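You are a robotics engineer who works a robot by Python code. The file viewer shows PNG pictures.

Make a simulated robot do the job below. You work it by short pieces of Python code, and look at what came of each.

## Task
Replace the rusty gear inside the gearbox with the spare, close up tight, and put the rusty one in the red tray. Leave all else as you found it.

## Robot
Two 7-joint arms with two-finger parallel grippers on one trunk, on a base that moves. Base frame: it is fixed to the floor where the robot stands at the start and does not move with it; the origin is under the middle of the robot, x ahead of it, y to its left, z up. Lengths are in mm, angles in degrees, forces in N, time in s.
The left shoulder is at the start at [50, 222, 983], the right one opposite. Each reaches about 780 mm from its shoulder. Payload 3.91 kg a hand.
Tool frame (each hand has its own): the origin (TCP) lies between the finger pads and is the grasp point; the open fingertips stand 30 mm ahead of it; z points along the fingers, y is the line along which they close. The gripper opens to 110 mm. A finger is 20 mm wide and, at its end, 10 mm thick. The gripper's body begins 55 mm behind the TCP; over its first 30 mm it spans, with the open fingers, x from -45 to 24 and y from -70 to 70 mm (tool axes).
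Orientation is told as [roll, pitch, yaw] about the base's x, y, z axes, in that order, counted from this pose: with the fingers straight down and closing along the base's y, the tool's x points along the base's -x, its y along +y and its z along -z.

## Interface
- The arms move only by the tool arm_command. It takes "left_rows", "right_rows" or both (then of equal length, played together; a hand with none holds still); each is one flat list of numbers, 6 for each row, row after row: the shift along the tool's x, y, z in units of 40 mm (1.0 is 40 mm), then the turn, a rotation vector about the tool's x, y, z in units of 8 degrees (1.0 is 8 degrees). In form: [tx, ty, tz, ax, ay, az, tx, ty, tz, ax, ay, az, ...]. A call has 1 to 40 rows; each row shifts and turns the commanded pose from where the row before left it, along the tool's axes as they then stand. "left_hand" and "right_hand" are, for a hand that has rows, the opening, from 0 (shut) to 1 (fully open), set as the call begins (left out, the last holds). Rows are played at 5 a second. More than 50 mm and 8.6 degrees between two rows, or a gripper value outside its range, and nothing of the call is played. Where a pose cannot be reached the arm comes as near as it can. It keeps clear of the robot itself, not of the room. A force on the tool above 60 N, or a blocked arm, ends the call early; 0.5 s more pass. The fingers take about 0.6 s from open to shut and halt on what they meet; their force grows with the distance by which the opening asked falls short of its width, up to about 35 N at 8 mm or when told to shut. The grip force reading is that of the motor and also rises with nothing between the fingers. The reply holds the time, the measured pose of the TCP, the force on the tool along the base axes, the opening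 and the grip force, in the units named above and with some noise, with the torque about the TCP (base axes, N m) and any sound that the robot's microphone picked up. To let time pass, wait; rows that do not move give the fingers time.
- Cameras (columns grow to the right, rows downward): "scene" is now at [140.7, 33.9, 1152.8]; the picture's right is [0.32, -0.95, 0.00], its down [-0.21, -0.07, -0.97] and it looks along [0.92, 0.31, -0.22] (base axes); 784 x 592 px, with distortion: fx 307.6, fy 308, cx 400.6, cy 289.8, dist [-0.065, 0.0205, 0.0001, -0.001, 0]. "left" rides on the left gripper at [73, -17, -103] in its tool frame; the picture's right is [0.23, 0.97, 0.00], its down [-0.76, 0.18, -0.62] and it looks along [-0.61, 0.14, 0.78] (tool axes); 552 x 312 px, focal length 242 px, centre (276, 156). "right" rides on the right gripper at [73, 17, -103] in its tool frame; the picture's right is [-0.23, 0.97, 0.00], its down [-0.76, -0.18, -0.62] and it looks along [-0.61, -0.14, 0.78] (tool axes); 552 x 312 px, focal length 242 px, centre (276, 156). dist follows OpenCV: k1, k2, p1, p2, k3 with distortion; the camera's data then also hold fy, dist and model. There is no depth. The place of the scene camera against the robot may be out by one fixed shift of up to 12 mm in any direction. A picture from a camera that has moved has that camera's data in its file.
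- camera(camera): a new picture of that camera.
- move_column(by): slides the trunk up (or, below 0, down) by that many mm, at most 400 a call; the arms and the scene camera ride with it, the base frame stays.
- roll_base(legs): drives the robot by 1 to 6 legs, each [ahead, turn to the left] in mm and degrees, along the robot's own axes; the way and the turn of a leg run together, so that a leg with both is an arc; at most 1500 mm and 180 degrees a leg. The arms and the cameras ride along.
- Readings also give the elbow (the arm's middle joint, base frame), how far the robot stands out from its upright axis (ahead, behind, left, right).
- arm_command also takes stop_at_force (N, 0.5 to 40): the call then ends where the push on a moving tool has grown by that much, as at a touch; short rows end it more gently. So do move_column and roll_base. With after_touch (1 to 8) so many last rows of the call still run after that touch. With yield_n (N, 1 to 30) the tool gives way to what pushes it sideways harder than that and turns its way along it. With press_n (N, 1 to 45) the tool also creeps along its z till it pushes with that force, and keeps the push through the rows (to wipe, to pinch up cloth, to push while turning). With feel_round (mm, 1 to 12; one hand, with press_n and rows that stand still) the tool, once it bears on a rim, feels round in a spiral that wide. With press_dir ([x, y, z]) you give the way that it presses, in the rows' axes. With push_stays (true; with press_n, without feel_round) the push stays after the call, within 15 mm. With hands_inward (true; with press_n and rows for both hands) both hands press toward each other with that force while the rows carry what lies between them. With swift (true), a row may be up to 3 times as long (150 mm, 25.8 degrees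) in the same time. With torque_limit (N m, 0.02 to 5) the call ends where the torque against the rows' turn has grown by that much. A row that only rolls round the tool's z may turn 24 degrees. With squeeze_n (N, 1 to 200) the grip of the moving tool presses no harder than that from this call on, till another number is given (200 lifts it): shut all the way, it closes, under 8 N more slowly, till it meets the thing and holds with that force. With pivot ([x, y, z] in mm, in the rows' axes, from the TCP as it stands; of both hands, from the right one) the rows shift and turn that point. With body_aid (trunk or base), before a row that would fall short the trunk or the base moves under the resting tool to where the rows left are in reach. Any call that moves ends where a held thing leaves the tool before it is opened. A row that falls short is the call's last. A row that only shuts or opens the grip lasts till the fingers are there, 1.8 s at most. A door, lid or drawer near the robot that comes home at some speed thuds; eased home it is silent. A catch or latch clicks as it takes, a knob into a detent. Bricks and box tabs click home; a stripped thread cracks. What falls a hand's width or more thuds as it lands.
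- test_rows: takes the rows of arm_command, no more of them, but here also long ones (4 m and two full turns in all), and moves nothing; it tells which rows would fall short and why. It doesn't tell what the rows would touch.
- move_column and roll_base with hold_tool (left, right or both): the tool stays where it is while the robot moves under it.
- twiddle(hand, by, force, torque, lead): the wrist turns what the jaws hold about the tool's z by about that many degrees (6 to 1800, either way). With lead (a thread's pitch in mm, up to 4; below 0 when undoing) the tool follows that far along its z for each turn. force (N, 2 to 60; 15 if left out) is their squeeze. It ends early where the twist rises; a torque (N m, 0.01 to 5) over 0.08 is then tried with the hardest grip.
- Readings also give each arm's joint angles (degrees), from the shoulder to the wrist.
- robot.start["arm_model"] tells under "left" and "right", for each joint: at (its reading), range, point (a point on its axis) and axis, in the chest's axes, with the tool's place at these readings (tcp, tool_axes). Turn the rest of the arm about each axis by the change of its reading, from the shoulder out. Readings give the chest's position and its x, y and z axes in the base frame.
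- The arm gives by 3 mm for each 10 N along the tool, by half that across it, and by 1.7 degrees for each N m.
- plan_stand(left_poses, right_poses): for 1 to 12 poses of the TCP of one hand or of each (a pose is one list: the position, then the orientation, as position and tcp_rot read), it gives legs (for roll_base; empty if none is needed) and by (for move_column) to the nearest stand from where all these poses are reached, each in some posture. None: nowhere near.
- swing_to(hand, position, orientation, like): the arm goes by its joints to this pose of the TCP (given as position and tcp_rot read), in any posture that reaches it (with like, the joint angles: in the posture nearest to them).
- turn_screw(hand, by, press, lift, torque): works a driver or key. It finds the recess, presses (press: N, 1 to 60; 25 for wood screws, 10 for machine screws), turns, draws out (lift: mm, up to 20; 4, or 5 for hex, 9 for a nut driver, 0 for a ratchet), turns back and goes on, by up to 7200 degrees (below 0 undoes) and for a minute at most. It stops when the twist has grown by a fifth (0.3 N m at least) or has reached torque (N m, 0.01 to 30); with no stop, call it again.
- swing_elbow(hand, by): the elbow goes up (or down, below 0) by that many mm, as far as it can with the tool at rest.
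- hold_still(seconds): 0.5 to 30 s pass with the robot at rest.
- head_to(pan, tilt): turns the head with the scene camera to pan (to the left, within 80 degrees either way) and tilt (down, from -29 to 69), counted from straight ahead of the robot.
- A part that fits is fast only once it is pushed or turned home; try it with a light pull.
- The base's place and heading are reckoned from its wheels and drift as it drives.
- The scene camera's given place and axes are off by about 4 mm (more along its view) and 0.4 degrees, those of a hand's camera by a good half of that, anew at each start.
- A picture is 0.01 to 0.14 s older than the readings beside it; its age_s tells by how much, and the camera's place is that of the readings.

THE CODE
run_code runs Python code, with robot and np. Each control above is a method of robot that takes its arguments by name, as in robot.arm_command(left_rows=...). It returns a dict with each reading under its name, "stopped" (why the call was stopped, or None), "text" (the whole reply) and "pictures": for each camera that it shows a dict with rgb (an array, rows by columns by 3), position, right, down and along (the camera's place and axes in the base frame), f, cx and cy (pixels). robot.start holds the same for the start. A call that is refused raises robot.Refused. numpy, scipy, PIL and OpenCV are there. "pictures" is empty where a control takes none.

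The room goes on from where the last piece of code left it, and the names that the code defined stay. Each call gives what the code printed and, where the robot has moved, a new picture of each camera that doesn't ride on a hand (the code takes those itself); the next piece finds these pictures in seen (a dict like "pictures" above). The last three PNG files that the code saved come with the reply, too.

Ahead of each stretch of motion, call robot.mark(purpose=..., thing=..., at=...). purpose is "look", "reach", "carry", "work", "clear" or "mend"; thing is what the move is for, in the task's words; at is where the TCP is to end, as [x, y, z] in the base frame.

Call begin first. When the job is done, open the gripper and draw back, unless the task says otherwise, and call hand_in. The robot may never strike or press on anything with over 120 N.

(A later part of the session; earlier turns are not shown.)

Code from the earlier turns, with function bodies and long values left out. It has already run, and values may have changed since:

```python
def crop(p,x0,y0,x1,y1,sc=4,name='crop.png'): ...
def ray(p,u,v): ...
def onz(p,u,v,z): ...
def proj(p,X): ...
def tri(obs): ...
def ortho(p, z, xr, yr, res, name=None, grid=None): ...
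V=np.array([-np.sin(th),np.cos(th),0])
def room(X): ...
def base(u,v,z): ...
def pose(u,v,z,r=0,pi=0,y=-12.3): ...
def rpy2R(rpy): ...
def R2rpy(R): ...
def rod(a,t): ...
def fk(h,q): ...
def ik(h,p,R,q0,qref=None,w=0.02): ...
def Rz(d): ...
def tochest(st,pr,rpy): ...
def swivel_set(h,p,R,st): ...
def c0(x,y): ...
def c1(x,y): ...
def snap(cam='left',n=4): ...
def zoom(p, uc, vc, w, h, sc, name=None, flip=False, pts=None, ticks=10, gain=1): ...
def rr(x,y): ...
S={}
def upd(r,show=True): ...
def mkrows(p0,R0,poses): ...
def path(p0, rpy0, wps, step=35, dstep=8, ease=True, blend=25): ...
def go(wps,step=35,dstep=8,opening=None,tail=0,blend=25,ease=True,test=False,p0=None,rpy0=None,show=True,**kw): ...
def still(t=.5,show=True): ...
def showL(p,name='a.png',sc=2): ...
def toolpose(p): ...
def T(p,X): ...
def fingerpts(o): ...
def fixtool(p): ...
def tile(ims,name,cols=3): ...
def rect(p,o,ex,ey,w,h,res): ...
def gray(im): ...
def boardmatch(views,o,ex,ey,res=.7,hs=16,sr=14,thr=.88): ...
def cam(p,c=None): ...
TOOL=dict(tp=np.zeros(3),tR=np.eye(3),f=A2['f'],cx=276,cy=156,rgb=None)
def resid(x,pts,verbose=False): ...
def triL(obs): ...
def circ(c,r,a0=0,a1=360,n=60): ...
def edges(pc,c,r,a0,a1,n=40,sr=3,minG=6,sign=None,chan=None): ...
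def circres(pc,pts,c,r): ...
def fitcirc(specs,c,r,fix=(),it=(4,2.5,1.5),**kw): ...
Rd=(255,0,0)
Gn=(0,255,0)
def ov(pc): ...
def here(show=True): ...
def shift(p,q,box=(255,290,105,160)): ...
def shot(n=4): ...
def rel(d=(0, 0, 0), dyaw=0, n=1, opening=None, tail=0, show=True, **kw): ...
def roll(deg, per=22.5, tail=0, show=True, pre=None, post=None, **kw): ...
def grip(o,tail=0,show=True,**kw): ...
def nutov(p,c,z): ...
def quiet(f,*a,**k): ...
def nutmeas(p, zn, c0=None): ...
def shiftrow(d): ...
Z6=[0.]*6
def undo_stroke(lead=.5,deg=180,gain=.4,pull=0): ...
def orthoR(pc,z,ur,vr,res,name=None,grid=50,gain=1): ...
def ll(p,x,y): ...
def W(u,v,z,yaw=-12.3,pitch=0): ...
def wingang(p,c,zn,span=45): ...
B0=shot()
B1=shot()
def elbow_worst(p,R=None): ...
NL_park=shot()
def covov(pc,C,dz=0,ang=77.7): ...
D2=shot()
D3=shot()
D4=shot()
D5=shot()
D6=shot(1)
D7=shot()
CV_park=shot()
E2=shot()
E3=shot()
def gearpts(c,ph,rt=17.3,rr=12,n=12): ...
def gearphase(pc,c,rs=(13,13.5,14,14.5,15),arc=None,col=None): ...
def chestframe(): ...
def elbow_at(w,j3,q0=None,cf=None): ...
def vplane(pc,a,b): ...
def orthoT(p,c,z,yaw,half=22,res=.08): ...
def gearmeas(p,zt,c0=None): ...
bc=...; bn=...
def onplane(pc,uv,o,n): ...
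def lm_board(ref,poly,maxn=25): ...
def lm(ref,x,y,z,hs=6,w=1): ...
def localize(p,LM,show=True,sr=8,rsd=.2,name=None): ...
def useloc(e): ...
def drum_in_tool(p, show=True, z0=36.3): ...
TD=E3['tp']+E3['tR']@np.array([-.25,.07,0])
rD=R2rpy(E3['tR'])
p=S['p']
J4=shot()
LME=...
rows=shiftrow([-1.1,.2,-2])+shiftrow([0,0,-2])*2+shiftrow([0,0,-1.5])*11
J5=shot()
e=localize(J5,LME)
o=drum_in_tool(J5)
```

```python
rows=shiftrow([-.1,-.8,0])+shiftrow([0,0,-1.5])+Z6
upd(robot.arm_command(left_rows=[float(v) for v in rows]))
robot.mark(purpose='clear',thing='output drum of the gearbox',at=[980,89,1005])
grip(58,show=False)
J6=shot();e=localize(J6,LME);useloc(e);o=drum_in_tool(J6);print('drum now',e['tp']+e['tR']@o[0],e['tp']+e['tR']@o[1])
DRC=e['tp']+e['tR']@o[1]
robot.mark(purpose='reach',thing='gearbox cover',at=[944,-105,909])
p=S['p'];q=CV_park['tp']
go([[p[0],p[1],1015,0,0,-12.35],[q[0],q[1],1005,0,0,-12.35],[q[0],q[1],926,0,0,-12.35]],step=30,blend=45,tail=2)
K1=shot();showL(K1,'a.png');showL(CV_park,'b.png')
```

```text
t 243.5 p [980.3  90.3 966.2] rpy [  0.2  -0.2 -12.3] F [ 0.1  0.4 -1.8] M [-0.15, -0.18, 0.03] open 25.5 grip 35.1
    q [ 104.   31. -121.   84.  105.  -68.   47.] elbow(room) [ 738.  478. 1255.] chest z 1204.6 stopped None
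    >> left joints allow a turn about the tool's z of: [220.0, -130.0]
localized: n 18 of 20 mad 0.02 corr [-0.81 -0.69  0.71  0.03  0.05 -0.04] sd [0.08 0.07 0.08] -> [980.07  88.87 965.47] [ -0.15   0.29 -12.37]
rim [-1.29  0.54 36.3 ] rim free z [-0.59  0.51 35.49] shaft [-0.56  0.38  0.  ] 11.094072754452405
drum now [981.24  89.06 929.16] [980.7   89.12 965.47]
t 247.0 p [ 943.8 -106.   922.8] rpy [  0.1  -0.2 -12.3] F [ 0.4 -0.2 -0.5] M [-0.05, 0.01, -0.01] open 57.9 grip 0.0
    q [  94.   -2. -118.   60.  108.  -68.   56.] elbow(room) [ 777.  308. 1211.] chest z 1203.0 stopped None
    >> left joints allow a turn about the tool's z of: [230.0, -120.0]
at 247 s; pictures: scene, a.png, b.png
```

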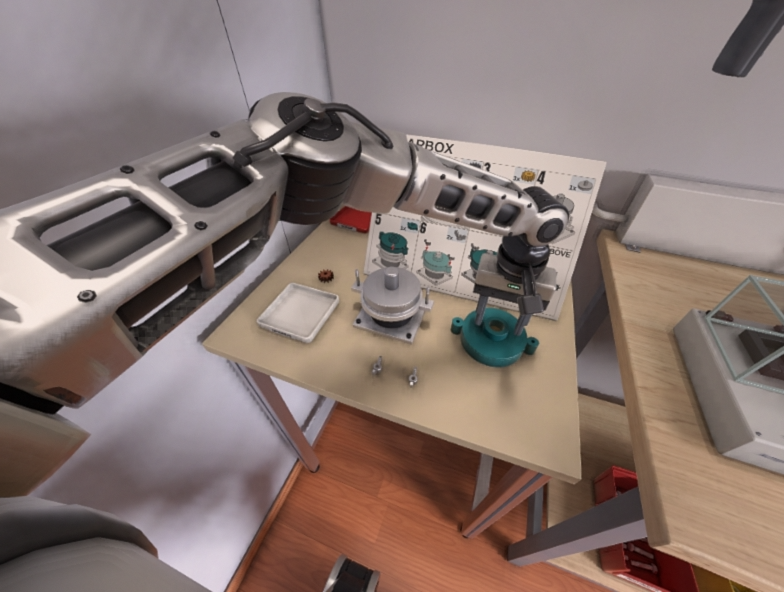

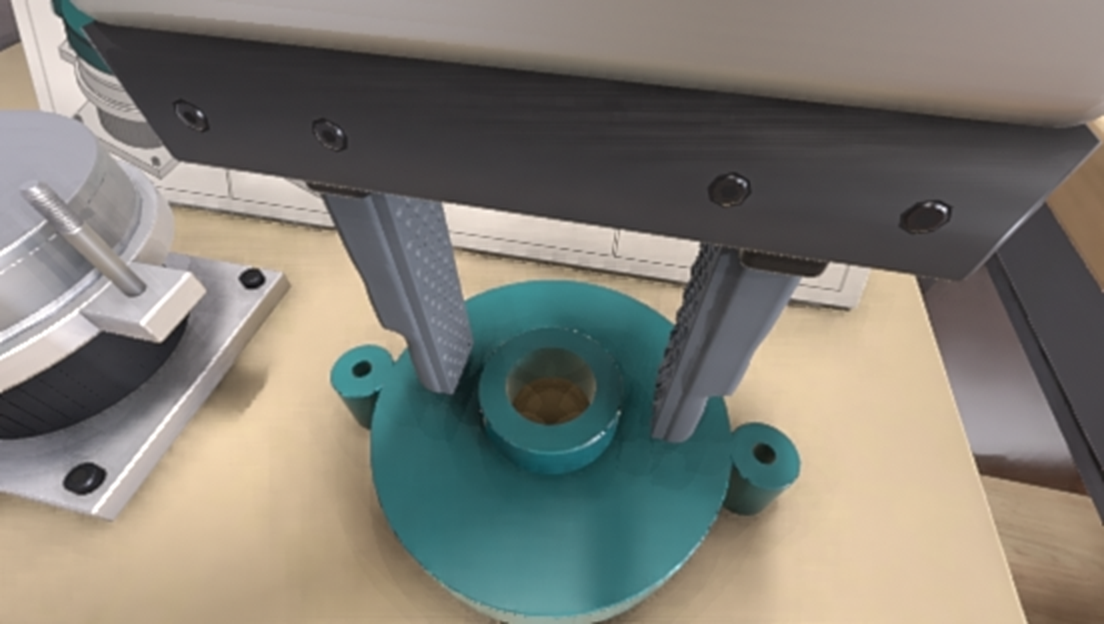

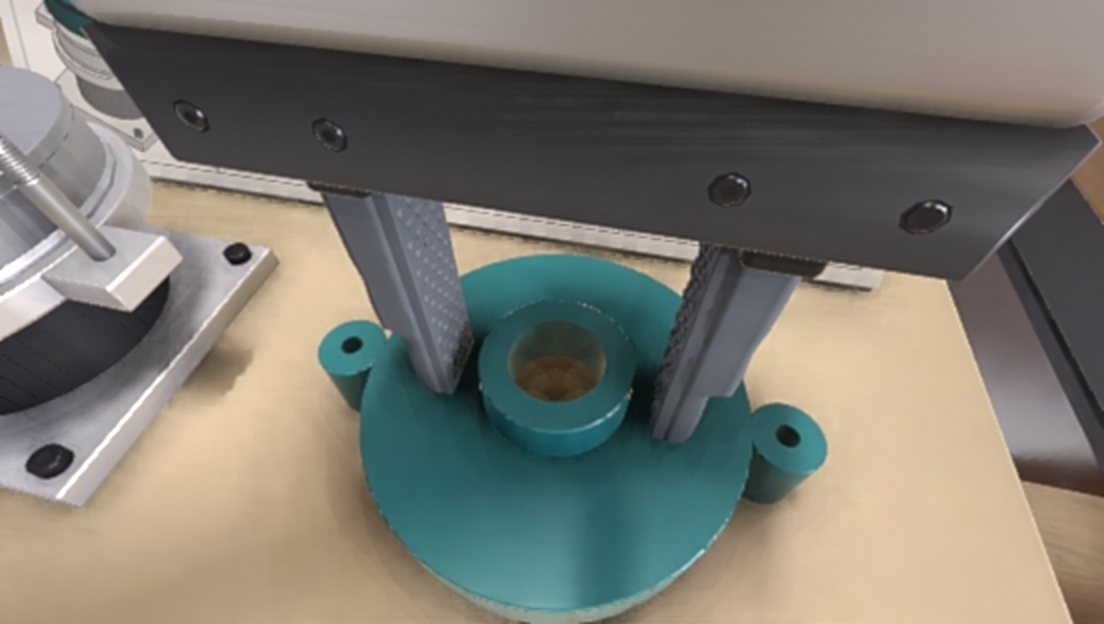

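```python
FZ=np.diag([-1.,1,-1])
def cover_in_tool(p,z0=33.3,c0=(0,0),show=True):
    pc=cam(dict(p,tp=np.zeros(3),tR=FZ));H=[]
    for s in(1,-1):
        x,E=quiet(fitcirc,[(pc,-180,180)],[c0[0],c0[1]+s*68.2,-z0],3.4,fix=(2,),it=(5,2.5,1.2,1),sign=1);H.append(x)
    a,b=H[0][:3],H[1][:3];L=np.linalg.norm(a-b);o=pc['position'];k=136.4/L;a=o+(a-o)*k;b=o+(b-o)*k
    c=FZ@(a+b)/2;ang=np.degrees(np.arctan2(-(a-b)[0],(a-b)[1]))
    if show: print('cover in tool',c,'yaw %.2f'%ang,'hole r',H[0][3].round(2),H[1][3].round(2))
    return c,ang
for p in(D2,D3,D4,D5,D6,D7,CV_park): cover_in_tool(p)
c,ang=cover_in_tool(K1,z0=K1['tp'][2]-875.5,c0=(0,1.5))
tgt=K1['tp']+K1['tR']@(c-[-.2,.2,33.0]);print(tgt)
go([[*tgt,0.05,-0.1,S['rpy'][2]+ang*0]],step=8,tail=1)
K2=shot();c,ang=cover_in_tool(K2)
```

```text
cover in tool [-1.92 -2.46 42.03] yaw 3.29 hole r 10.49 2.96
cover in tool [-26.42 -10.98  58.12] yaw -9.86 hole r 30.36 2.98
cover in tool [ 0.15 -0.01 32.25] yaw -0.14 hole r 3.19 3.3
cover in tool [ 0.11 -0.03 32.31] yaw -0.13 hole r 3.24 3.26
cover in tool [ 0.12 -0.04 32.31] yaw -0.15 hole r 3.25 3.33
cover in tool [ 0.12 -0.01 32.21] yaw -0.17 hole r 3.22 3.35
cover in tool [ 0.3   0.28 31.16] yaw -0.43 hole r 3.31 3.34
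cover in tool [-0.02  1.74 46.21] yaw -0.10 hole r 3.28 3.3
[ 944.21 -103.74  909.76]
t 248.3 p [ 943.8 -103.1  909.6] rpy [  0.   -0.1 -12.4] F [-0.3 -0.1  0.6] M [-0.02, 0.01, -0.02] open 57.9 grip 0.1
    q [  92.   -2. -118.   59.  107.  -67.   56.] elbow(room) [ 777.  315. 1205.] chest z 1203.0 stopped None
    >> left joints allow a turn about the tool's z of: [230.0, -120.0]
cover in tool [-0.04 -0.42 33.18] yaw -0.09 hole r 3.22 3.31
at 248 s; pictures: scene
```

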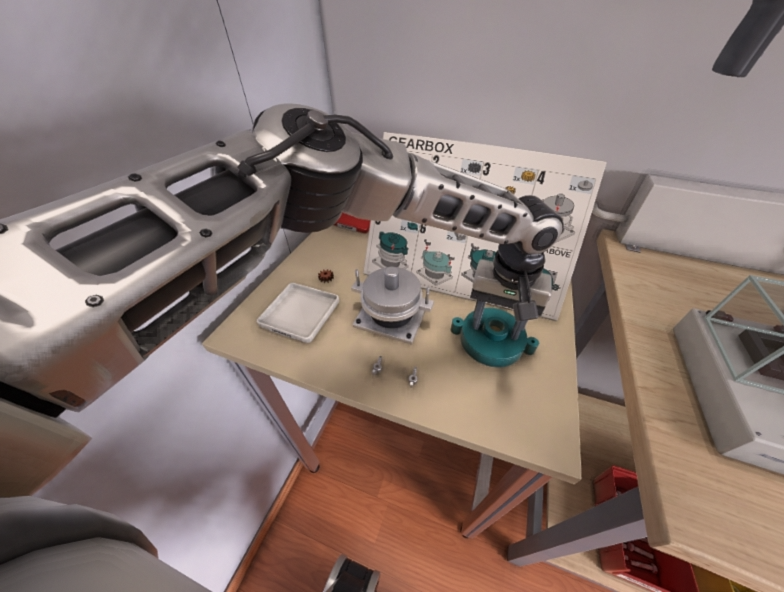

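```python
upd(robot.arm_command(left_rows=[0,-0.4/40,0.8/40,0,0,0]+Z6*3,left_hand=0))
K3=shot();c,ang=cover_in_tool(K3)
robot.mark(purpose='carry',thing='gearbox cover',at=[980,90,969])
TC=D3['tp'];print(TC,R2rpy(D3['tR']))
p=S['p']
go([[p[0],p[1],1048,0,0,-12.35],[TC[0]+.6,TC[1],1048,0,0,-12.35],[TC[0]+.6,TC[1],1012,0,0,-12.35]],step=28,blend=25,tail=2)
K4=shot();c,ang=cover_in_tool(K4);showL(D3,'a.png');showL(K4,'b.png')
```

```text
t 249.9 p [ 944.1 -103.8  908.3] rpy [  0.3  -0.2 -12.3] F [-0.1  0.4  0. ] M [-0.05, -0.06, -0.02] open 43.4 grip 34.5
    q [  92.   -2. -118.   59.  107.  -68.   56.] elbow(room) [ 781.  312. 1204.] chest z 1203.0 stopped None
    >> left joints allow a turn about the tool's z of: [230.0, -120.0]
cover in tool [-0.53 -0.14 32.33] yaw 0.01 hole r 3.25 3.35
[980.22  90.55 969.19] [  0.14  -0.3  -12.29]
t 253.4 p [ 983.5   90.6 1011.2] rpy [  0.3  -0.1 -12.3] F [ 0.2 -0.2 -3.2] M [0.01, 0.01, -0.03] open 43.4 grip 35.2
    q [ 108.   32. -117.   84.  107.  -75.   46.] elbow(room) [ 731.  484. 1275.] chest z 1203.0 stopped None
    >> left joints allow a turn about the tool's z of: [220.0, -130.0]
cover in tool [-0.57 -0.12 32.38] yaw 0.03 hole r 3.25 3.28
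at 253 s; pictures: scene, a.png, b.png
```

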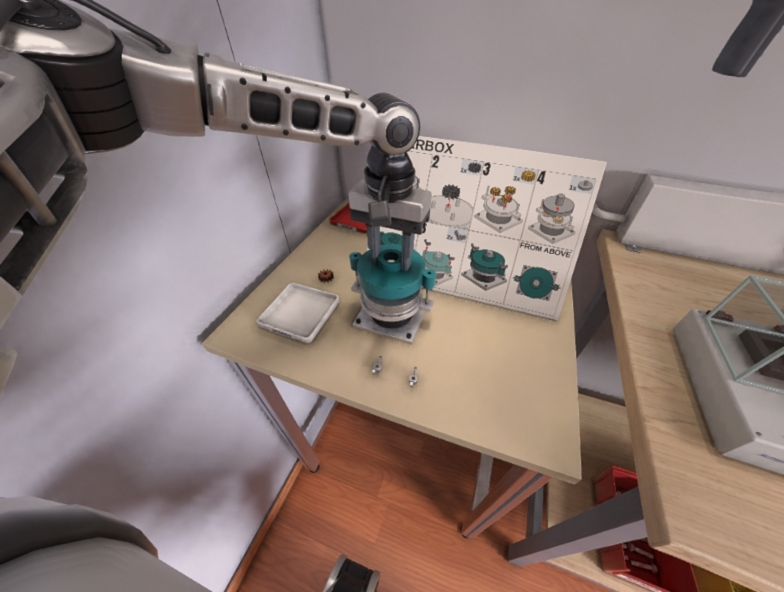

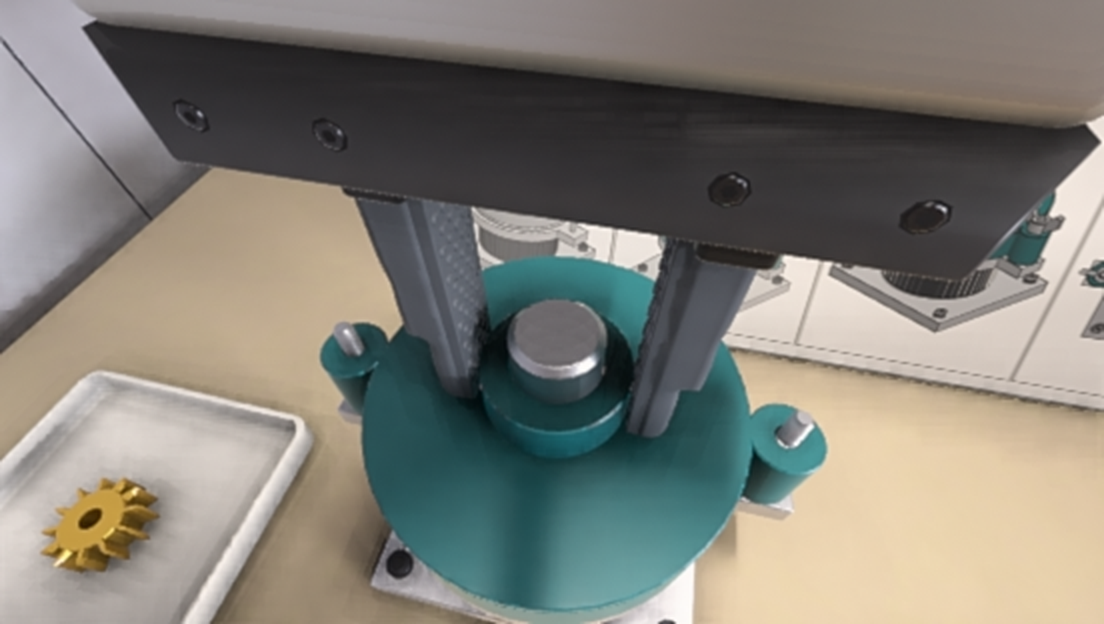

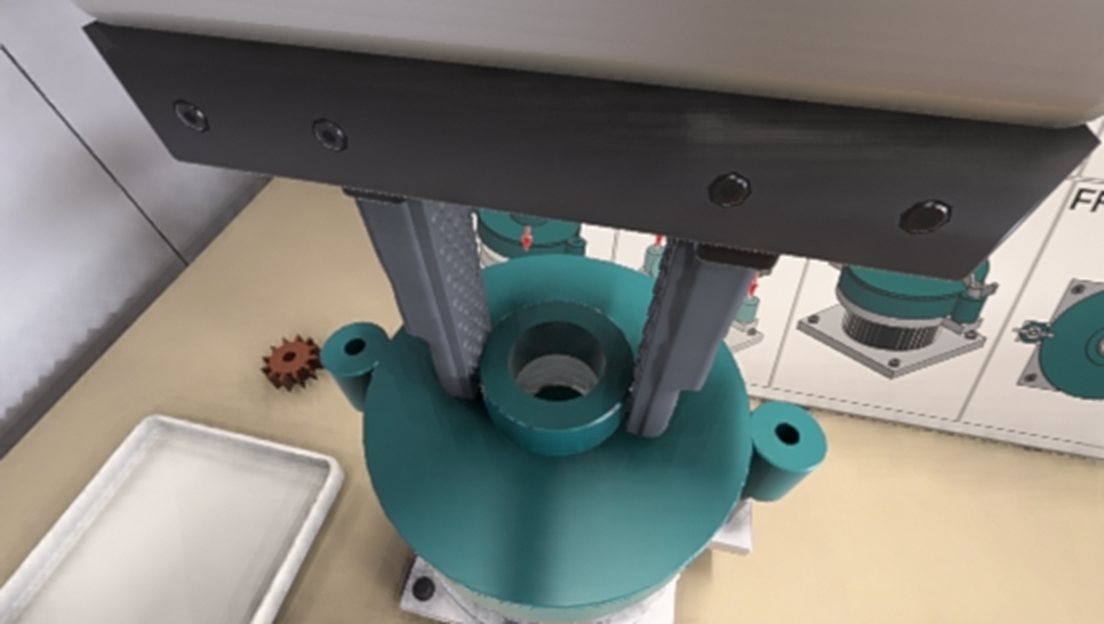

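```python
LMC=lm_board(D3,[(740,285),(965,285),(1085,150),(1104,150),(1104,398),(740,340)],16)+[lm(D3,399,564,865,5,1.5),lm(D3,790,509,909.5,3,.7),lm(D3,301,424,864,8),lm(D3,100,379,864,8),lm(D3,375,583,863,5),lm(D3,520,243,0,8)]
LMC[-1]=(D3,LMC[-1][1],bc,bn,7,1)
for p in(D4,D5,K4):
    e=localize(p,LMC);c,ang=cover_in_tool(p,show=False);print('   cover at',e['tp']+e['tR']@c,'yaw %.2f'%(R2rpy(e['tR'])[2]+ang))
cs=D3['tp']+D3['tR']@np.array([.13,-.02,32.27]);print('seat',cs,R2rpy(D3['tR'])[2]-.14)
# second opinion with the nearer view D5 as the reference
LMC5=lm_board(D5,[(790,275),(965,285),(1085,150),(1104,150),(1104,450),(790,400)],18)+[lm(D5,422,586,865,5,1.5),lm(D5,745,545,909.5,4,1),lm(D5,330,465,864,8),lm(D5,160,420,864,8),lm(D5,403,603,863,5)]
e5=localize(D5,LMC,False);e=localize(K4,LMC5);print(e['tp']-D5['tp']+e5['tp'])
e=localize(K4,LMC,False);useloc(e);c,ang=cover_in_tool(K4,show=False);print('to go',cs-(e['tp']+e['tR']@c))
```

```text
localized: n 13 of 14 mad 0.04 corr [ 0.07  1.    0.37 -0.07 -0.09  0.03] sd [0.29 0.2  0.2 ] -> [979.93  90.32 987.83] [  0.1   -0.37 -12.28]
   cover at [980.    90.35 955.58] yaw -12.42
localized: n 13 of 14 mad 0.04 corr [ 0.11  0.37  0.52 -0.18 -0.11  0.04] sd [0.4  0.27 0.25] -> [ 980.21   90.91 1013.36] [  0.02  -0.4  -12.29]
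   cover at [980.32  90.86 981.05] yaw -12.42
localized: n 13 of 14 mad 0.05 corr [-2.02 -0.19  1.34 -0.08 -0.13 -0.03] sd [0.44 0.25 0.25] -> [ 981.77   90.53 1012.38] [  0.25  -0.17 -12.32]
   cover at [982.42  90.41 980.  ] yaw -12.29
seat [980.27  90.6  936.92] -12.434124172732657
localized: n 20 of 21 mad 0.04 corr [-2.18 -0.43  0.65  0.06 -0.05 -0.08] sd [0.29 0.19 0.18] -> [ 981.61   90.29 1011.68] [  0.37  -0.06 -12.37]
[ 981.72   90.66 1012.2 ]
to go [ -2.15   0.2  -43.08]
at 253 s; pictures: none, as the robot has not moved
```

```python
robot.mark(purpose='work',thing='gearbox cover (onto the studs)',at=[980,90.5,969])
rel([-1.7,.2,-4],-.1,2,tail=1)
K5=shot();e=localize(K5,LMC);useloc(e);c,ang=cover_in_tool(K5,show=False);d=cs-(e['tp']+e['tR']@c);print('to go',d,'yaw %.2f'%(R2rpy(e['tR'])[2]+ang))
e2_=localize(K5,LMC5,False);print(cs-(e2_['tp']-D5['tp']+e5['tp']+e['tR']@c))
```

```text
t 254.2 p [ 979.9   91.8 1007.6] rpy [  0.4   0.  -12.3] F [ 0.2  0.  -3.3] M [0.0, -0.04, 0.0] open 43.4 grip 34.9
    q [ 107.   33. -118.   85.  106.  -74.   46.] elbow(room) [ 731.  487. 1271.] chest z 1203.0 stopped None
    >> left joints allow a turn about the tool's z of: [220.0, -130.0]
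localized: n 13 of 14 mad 0.03 corr [-0.33 -0.2   0.71 -0.16 -0.14 -0.07] sd [0.4  0.27 0.26] -> [ 979.73   92.1  1008.48] [  0.23  -0.13 -12.35]
to go [ -0.09  -1.37 -39.19] yaw -12.33
[ -0.05  -1.37 -39.16]
at 254 s; pictures: scene
```

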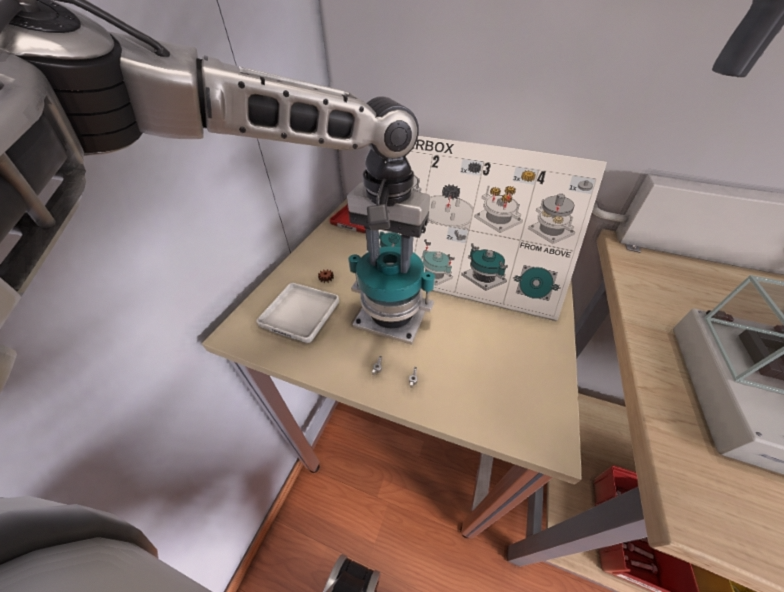

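```python
rows=shiftrow([0,-1.1,-.7])+shiftrow([0,0,-1])+shiftrow([0,0,-1.5])*4+shiftrow([0,0,-2.5])*3+shiftrow([0,0,-3.5])*5+shiftrow([0,0,-2])*5
upd(robot.arm_command(left_rows=[float(v) for v in rows],stop_at_force=8))
K6=shot();e=localize(K6,LMC);useloc(e);print('to go',TC-e['tp'])
tile([zoom(p,275,105,280,210,2.7,flip=True,ticks=20) for p in(D3,K6)],'a.png',2)
```

```text
t 258.2 p [978.6  90.7 968. ] rpy [  0.1  -0.2 -12.6] F [1.6 1.2 1.3] M [0.18, 0.01, 0.09] open 43.4 grip 35.4
    q [ 103.   32. -119.   85.  104.  -70.   47.] elbow(room) [ 737.  480. 1254.] chest z 1202.6 stopped None
    >> left joints allow a turn about the tool's z of: [220.0, -130.0]
localized: n 14 of 14 mad 0.04 corr [-0.17  0.16  0.9  -0.05  0.02 -0.07] sd [0.2  0.16 0.18] -> [979.17  90.5  969.19] [  0.05  -0.21 -12.62]
to go [1.04 0.05 0.  ]
at 258 s; pictures: scene, a.png
```

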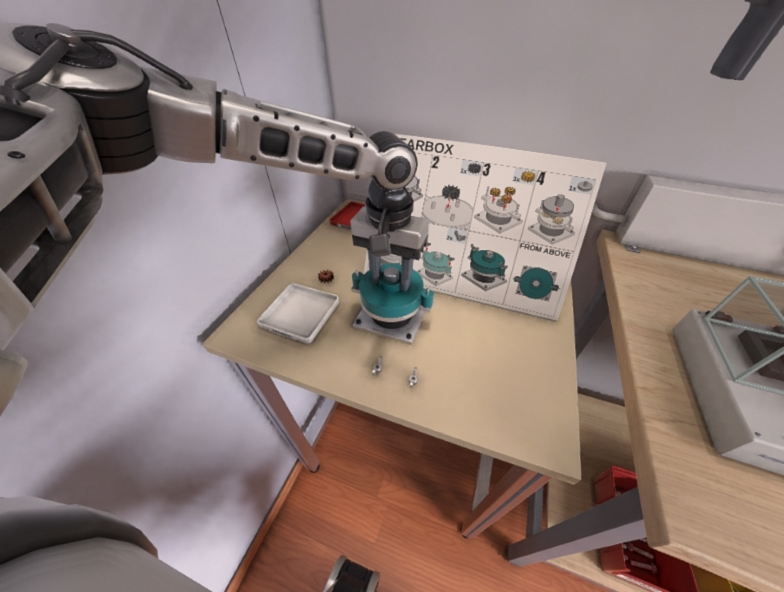

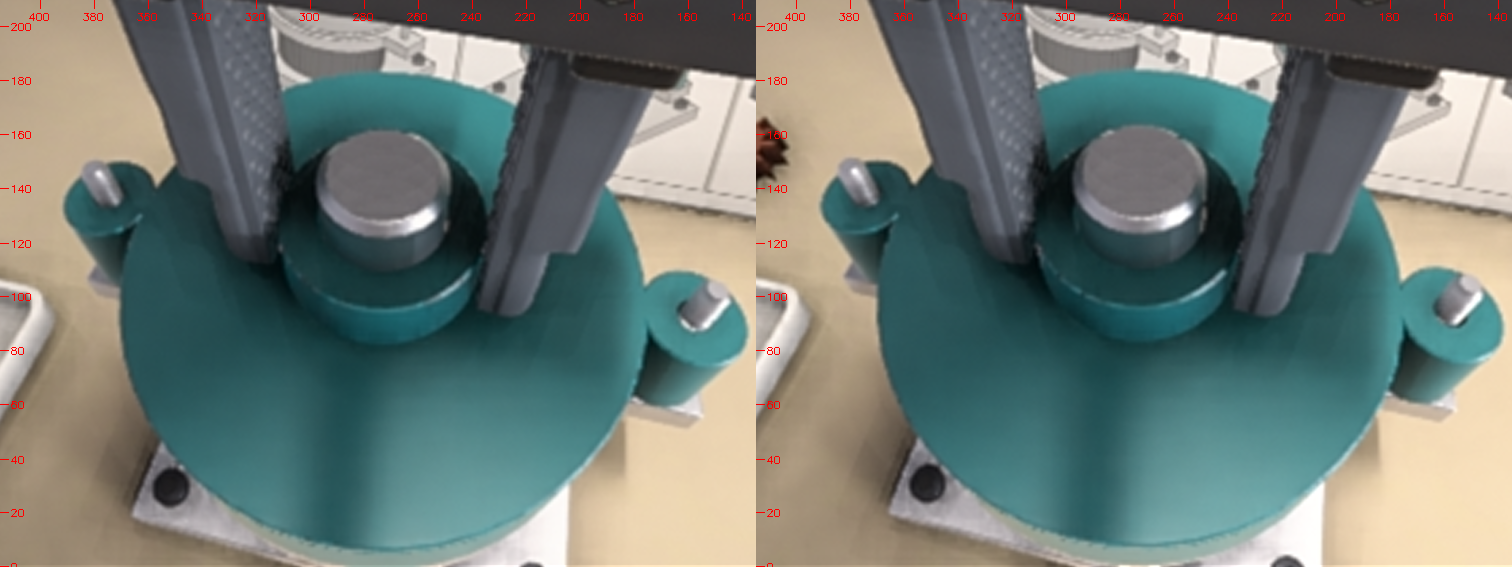

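```python
robot.mark(purpose='clear',thing='gearbox cover',at=[979,90,1005])
grip(54,show=False)
K7=shot();e=localize(K7,LMC);useloc(e)
robot.mark(purpose='reach',thing='left wing nut',at=[854,95,883])
p=S['p'];q=NL_park['tp']
go([[p[0],p[1],1012,0,0,-12.3],[q[0]+10,q[1],1005,0,0,-12.3],[q[0],q[1],970,0,0,-12.3],[q[0],q[1],900,0,0,-12.3]],step=28,blend=30,tail=2)
def nut_in_tool(p,z0,c0=(0,0),show=True,arcs=((-180,180),)):
    pc=cam(dict(p,tp=np.zeros(3),tR=FZ))
    x,E=quiet(fitcirc,[(pc,-100,-25),(pc,25,100)],[-c0[0],c0[1],-z0],7,fix=(2,3),it=(4,2.5,1.3))
    h,E=quiet(fitcirc,[(pc,a,b) for a,b in arcs],x[:3],3.3,fix=(2,),it=(1.5,1))
    if show: print('nut boss',FZ@x[:3],'hole',FZ@h[:3],h[3].round(2))
    return FZ@x[:3],FZ@h[:3],[(proj(pc,circ(x[:3],7,n=30)),Rd),(proj(pc,circ(h[:3],h[3],n=20)),Gn)]
M1=shot();b,h,ovl=nut_in_tool(M1,M1['tp'][2]-858)
zoom(M1,273,112,80,100,7,'a.png',flip=True,gain=1.3,pts=ovl)
```

```text
localized: n 14 of 14 mad 0.03 corr [ 0.16 -0.76  0.66 -0.02 -0.06 -0.06] sd [0.2  0.15 0.17] -> [979.14  90.13 969.25] [  0.2   -0.09 -12.56]
t 261.9 p [852.7  95.3 895.7] rpy [ -0.5   0.3 -12.5] F [-0.6 -0.1 -0.7] M [0.02, 0.0, 0.0] open 53.7 grip 0.0
    q [ 100.   38. -126.  113.   86.  -59.   73.] elbow(room) [ 723.  508. 1235.] chest z 1202.3 stopped None
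    >> left joints allow a turn about the tool's z of: [240.0, -100.0]
nut boss [-2.01  0.88 36.91] hole [-1.77  0.92 36.91] 3.27
at 262 s; pictures: scene, a.png
```

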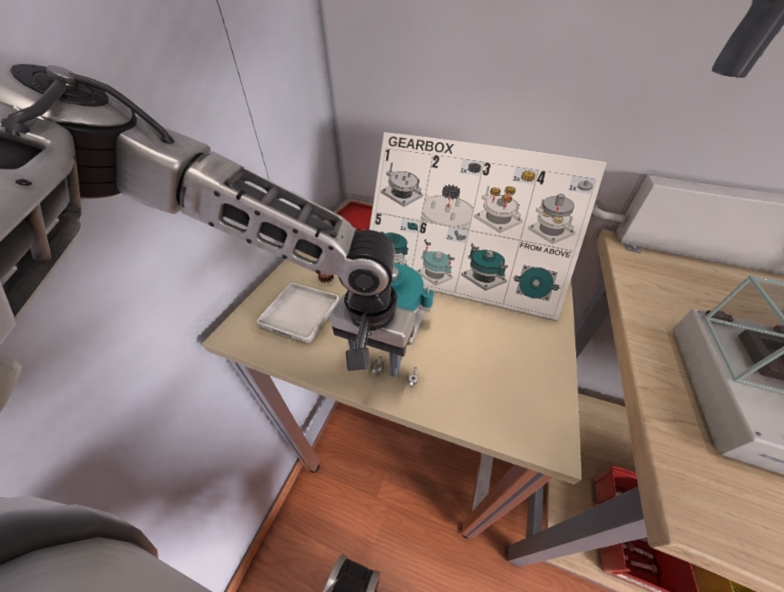

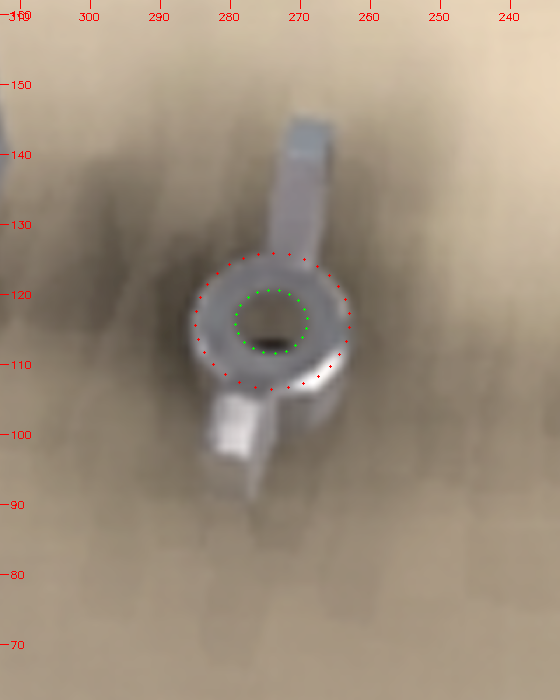

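```python
tgt=M1['tp']+M1['tR']@((b+h)/2-[0,.15,25]);print(tgt)
go([[*tgt,-0.2,0.1,-12.4]],step=8,tail=1,opening=30)
M2=shot();b,h,ovl=nut_in_tool(M2,M2['tp'][2]-858)
d=(b+h)/2-[0,.15,25];print(d)
upd(robot.arm_command(left_rows=[float(v) for v in np.r_[np.clip(d*.7,-1.2,1.2)/40,0,0,0]]+Z6*3,left_hand=0))
M3=shot();zN=M3['tp'][2]-858;b,h,ovl=nut_in_tool(M3,zN)
zoom(M3,273,118,70,80,9,'a.png',flip=True,gain=1.5,pts=ovl)
```

```text
[855.1   95.55 882.98]
t 263.1 p [854.5  95.  885.6] rpy [  0.3  -0.1 -12.5] F [ 0.5 -0.4 -0.3] M [0.0, 0.01, 0.0] open 29.7 grip 0.1
    q [  98.   37. -126.  112.   84.  -59.   73.] elbow(room) [ 728.  501. 1226.] chest z 1202.3 stopped None
    >> left joints allow a turn about the tool's z of: [240.0, -100.0]
nut boss [ 0.07  0.01 27.31] hole [ 0.28  0.05 27.31] 3.13
[ 0.17 -0.12  2.31]
t 264.0 p [855.   95.2 885.3] rpy [  0.2   0.  -12.5] F [-1.6  0.8  2.1] M [-0.02, 0.0, 0.01] open 13.1 grip 35.1
    q [  98.   37. -126.  111.   84.  -59.   73.] elbow(room) [ 728.  501. 1226.] chest z 1202.3 stopped None
    >> left joints allow a turn about the tool's z of: [240.0, -100.0]
nut boss [ 0.89  0.72 26.73] hole [ 0.11  0.29 26.73] 3.56
at 264 s; pictures: scene, a.png
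```

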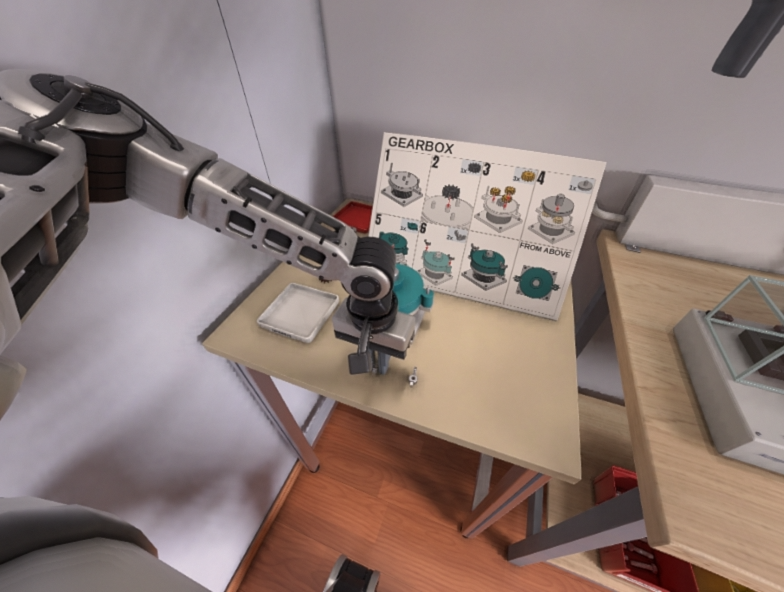

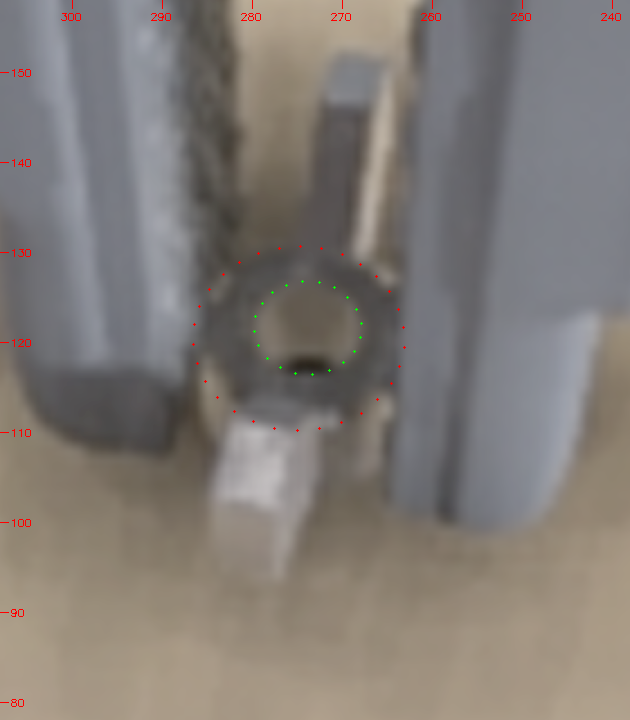

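```python
robot.mark(purpose='carry',thing='left wing nut',at=[995,155,975])
p=S['p']
go([[p[0],p[1],965,0,0,-10],W(870,285,1020,18),[994.6,154.6,1018,0,0,54],[994.6,154.6,988,0,0,54]],step=26,dstep=8.3,blend=30,tail=2)
M4=shot();showL(B0,'a.png');showL(M4,'b.png')
tile([zoom(p,273,112,80,100,7,flip=True,gain=1.3) for p in (B1,M4)],'c.png',2)
```

```text
t 267.1 p [993.9 154.3 986.5] rpy [-0.2 -0.2 54.3] F [ 0.4 -0.3 -1. ] M [0.02, -0.01, 0.0] open 13.1 grip 35.0
    q [ 107.   40. -122.   85.  105.  -71.  105.] elbow(room) [ 708.  519. 1265.] chest z 1203.2 stopped None
    >> left joints allow a turn about the tool's z of: [270.0, -70.0]
at 267 s; pictures: scene, a.png, b.png, c.png
```

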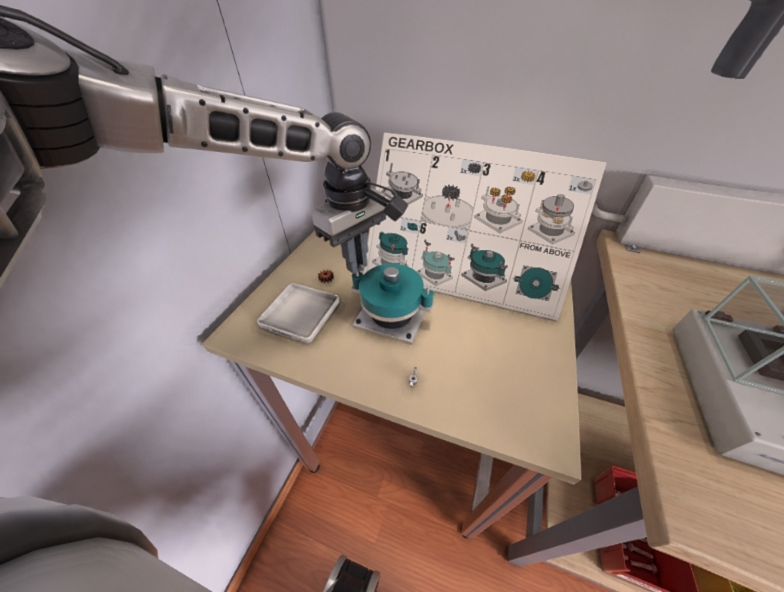

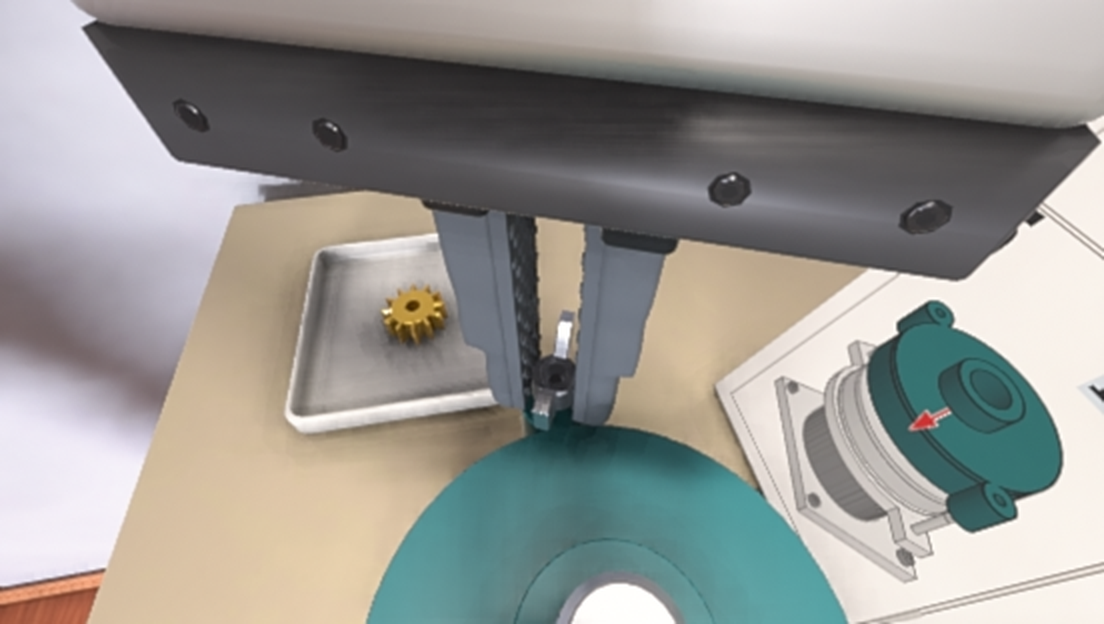

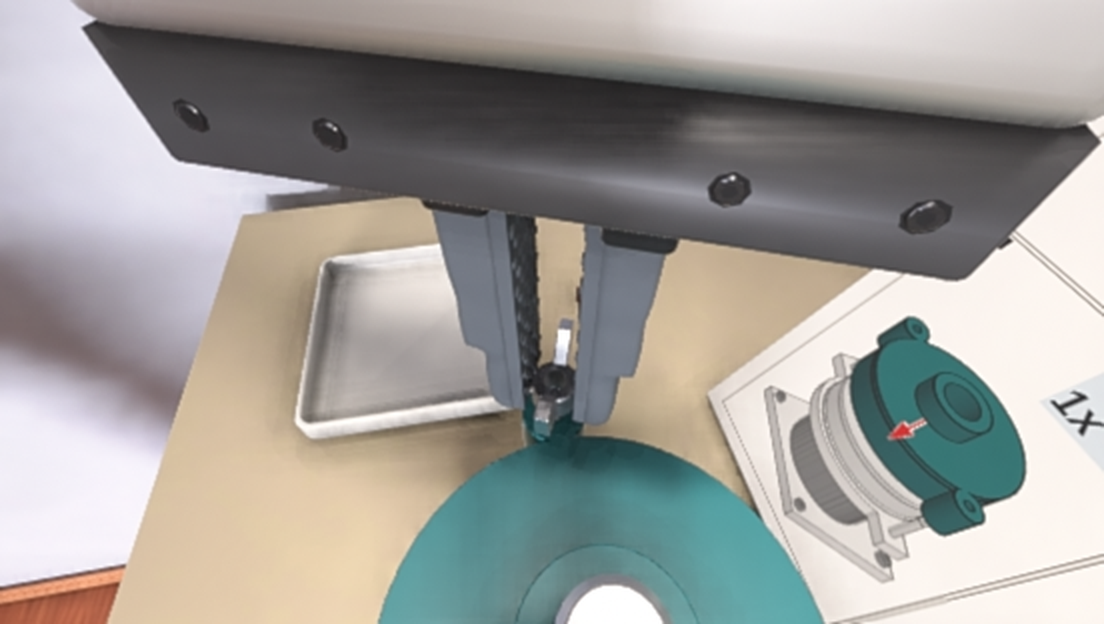

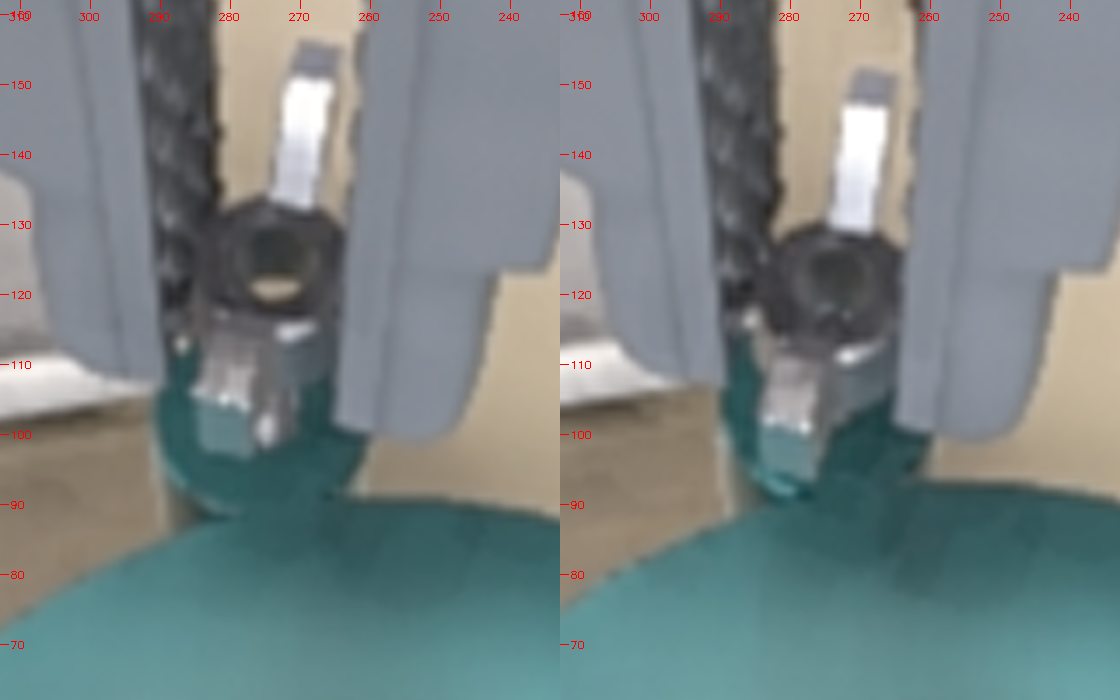

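```python
B0L,B1L=B0,B1
LMNL=lm_board(B0L,[(735,390),(880,285),(975,290),(1104,200),(1104,560),(850,610)],22)+[lm(B0L,300,422,864,8),lm(B0L,322,256,864,7),lm(B0L,236,208,850,6,.7),lm(B0L,722,388,853,6,.7)]
e1=localize(B1L,LMNL);e=localize(M4,LMNL);useloc(e)
def toolpt(u,v,z): 
    pc=cam(dict(TOOL,tR=FZ));return FZ@onz(pc,u,v,-z)
for p,z in((B0L,24),(B1L,24),(M4,26.5)):
    pc=cam(dict(p,tp=np.zeros(3),tR=FZ))
    x,E=quiet(fitcirc,[(pc,-60,-22),(pc,22,60)],[0,.2,-z],7,fix=(1,2,3),it=(3,2,1.3));print(FZ@x[:3])
nb0=toolpt(274.0,125.4,24);nm4=toolpt(273.9,121.5,26.5);print(nb0,nm4)
stud=B0L['tp']+B0L['tR']@nb0;print('stud',stud,'nut now',e['tp']+e['tR']@nm4)
for p,ee in((B0L,B0L),(B1L,e1),(M4,e)):
    pc=cam(ee);x,E=fitcirc([(pc,20,50),(pc,85,135),(pc,-15,20)],[980.3,89.3,935.6],58.7,fix=(2,3),it=(4,2,1.3));print('   stud by the cover',x[:2]+68.2*V[:2])
```

```text
localized: n 26 of 26 mad 0.04 corr [-0.76 -0.81  0.17  0.01 -0.03  0.14] sd [0.38 0.22 0.19] -> [994.56 154.18 989.62] [-0.25  0.16 53.9 ]
localized: n 26 of 26 mad 0.05 corr [-0.98 -0.82 -0.36 -0.04 -0.04 -0.05] sd [0.37 0.22 0.19] -> [993.68 153.91 985.91] [-0.28 -0.07 54.27]
[ 0.09  0.2  24.  ]
[ 0.09  0.2  24.  ]
[ 0.93  0.2  26.5 ]
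[-0.78  0.63 24.  ] [ 0.35  0.3  26.5 ]
stud [994.4  156.68 950.3 ] nut now [993.35 153.76 959.41]
circle [979.32  88.76 935.6   58.7 ] n 25 mad 0.06
   stud by the cover [993.85 155.39]
circle [979.23  88.69 935.6   58.7 ] n 23 mad 0.06
   stud by the cover [993.76 155.33]
circle [978.92  88.58 935.6   58.7 ] n 25 mad 0.07
   stud by the cover [993.45 155.21]
at 267 s; pictures: none, as the robot has not moved
```

```python
robot.mark(purpose='work',thing='left wing nut (start on its stud)',at=[994.4,156.5,975])
TN=e['tp']+[.7,2.6,0];print(TN)
rel([.6,2.3,-1.8],0,1,tail=2)
M5=shot();e=localize(M5,LMNL);useloc(e);print('to go',TN-e['tp'])
```

```text
[994.38 156.51 985.91]
t 267.8 p [995.1 155.9 986.1] rpy [-0.2 -0.2 54.3] F [-0.4  0.9  0.3] M [0.0, 0.01, -0.02] open 13.1 grip 35.3
    q [ 107.   41. -122.   85.  105.  -71.  104.] elbow(room) [ 708.  520. 1261.] chest z 1203.2 stopped None
    >> left joints allow a turn about the tool's z of: [270.0, -70.0]
localized: n 26 of 26 mad 0.05 corr [-0.25 -0.89 -0.62 -0.06 -0.01 -0.09] sd [0.36 0.23 0.2 ] -> [994.44 156.07 984.83] [-0.29 -0.11 54.24]
to go [-0.07  0.44  1.08]
at 268 s; pictures: scene
```

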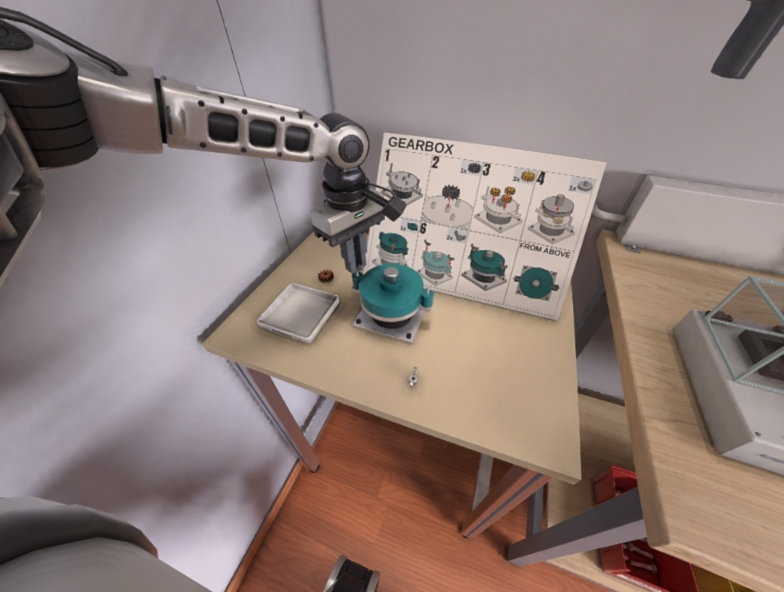

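```python
rows=shiftrow([0,.2,-1.2])+shiftrow([0,0,-1.3])*10
upd(robot.arm_command(left_rows=[float(v) for v in rows],stop_at_force=4))
M6=shot();e=localize(M6,LMNL);useloc(e);print('to go',TN-e['tp'],'boss top z',e['tp'][2]-26.5)
tile([zoom(p,273,112,80,100,7,flip=True,gain=1.5) for p in (B0L,M6)],'a.png',2)
```

```text
t 270.4 p [994.9 158.  975.6] rpy [-0.3 -0.2 54.3] F [ 0.5 -0.6  1. ] M [-0.02, 0.01, -0.03] open 13.1 grip 34.9
    q [ 106.   41. -122.   85.  105.  -70.  105.] elbow(room) [ 712.  519. 1257.] chest z 1203.2 stopped stopped in row 10 (left hand): the force on the tool changed by as much as was asked; the commanded pose now lies on the row's line, as far along as the tool got
    >> left joints allow a turn about the tool's z of: [270.0, -70.0]
    >> stopped in row 10 (left hand): the force on the tool changed by as much as was asked; the commanded pose now lies on the row's line, as far along as the tool got
localized: n 25 of 26 mad 0.02 corr [-0.18 -1.71 -0.33 -0.02  0.02 -0.04] sd [0.33 0.19 0.17] -> [994.64 156.39 975.47] [-0.28 -0.05 54.27]
to go [-0.27  0.12 10.44] boss top z 948.9729266706989
at 270 s; pictures: scene, a.png
```

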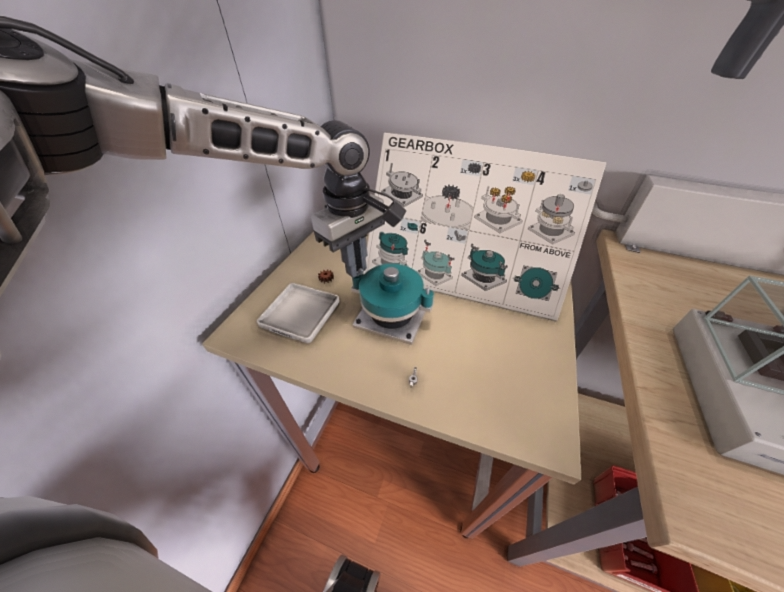

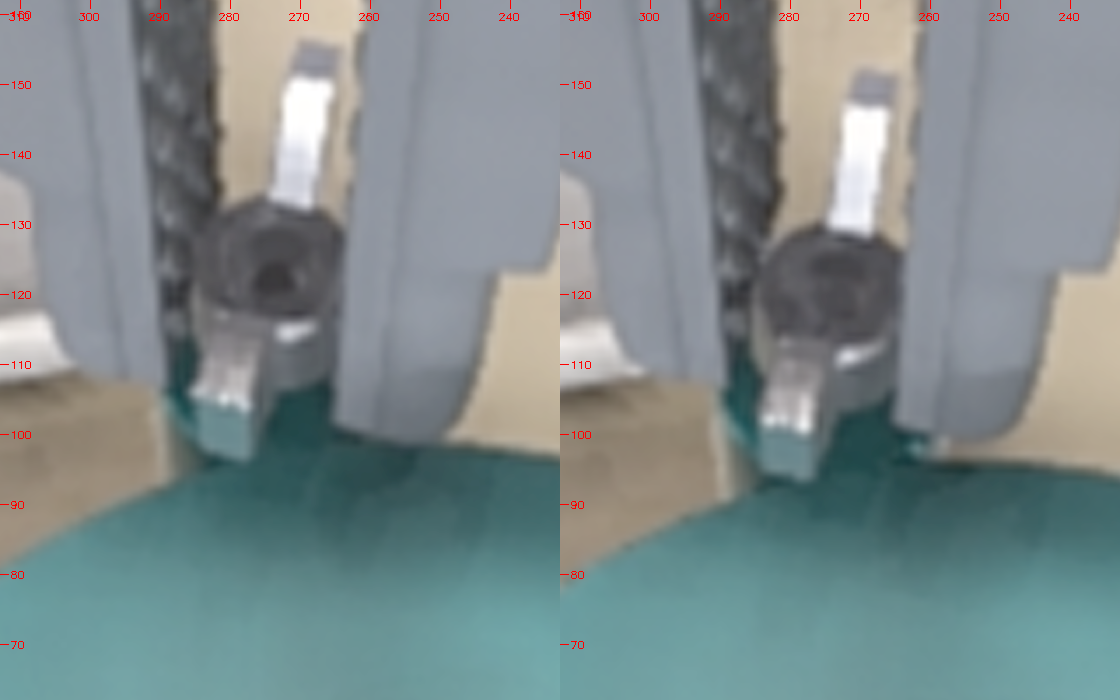

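```python
robot.mark(purpose='work',thing='left wing nut (screw down)',at=[994,155,968])
def first_stroke(dxy,deg=180,press=4):
    n=int(np.ceil(deg/8.2));R=S['R'];poses=[(np.r_[dxy,0]*(1-np.cos(np.pi*(i+1)/n))/2,Rz(-deg*(i+1)/n)@R) for i in range(n)]
    S['yawc']-=deg
    return upd(robot.arm_command(left_rows=mkrows(np.zeros(3),R,poses),press_n=press,torque_limit=.35))
first_stroke(np.array([-.3,-1.4]))
M7=shot();print(M7['tp'])
zoom(M7,273,118,70,90,8,'a.png',flip=True,gain=1.4)
```

```text
t 275.2 p [992.9 155.3 974.6] rpy [  -0.4   -0.2 -126. ] F [-1.2  0.9  4.3] M [0.09, 0.08, 0.04] open 13.1 grip 35.6
    q [  94.   44. -104.   84.   95.  -80.  -74.] elbow(room) [ 709.  528. 1215.] chest z 1204.2 stopped None
    >> left joints allow a turn about the tool's z of: [90.0, -250.0]
[993.24 155.83 974.88]
at 275 s; pictures: scene, a.png
```

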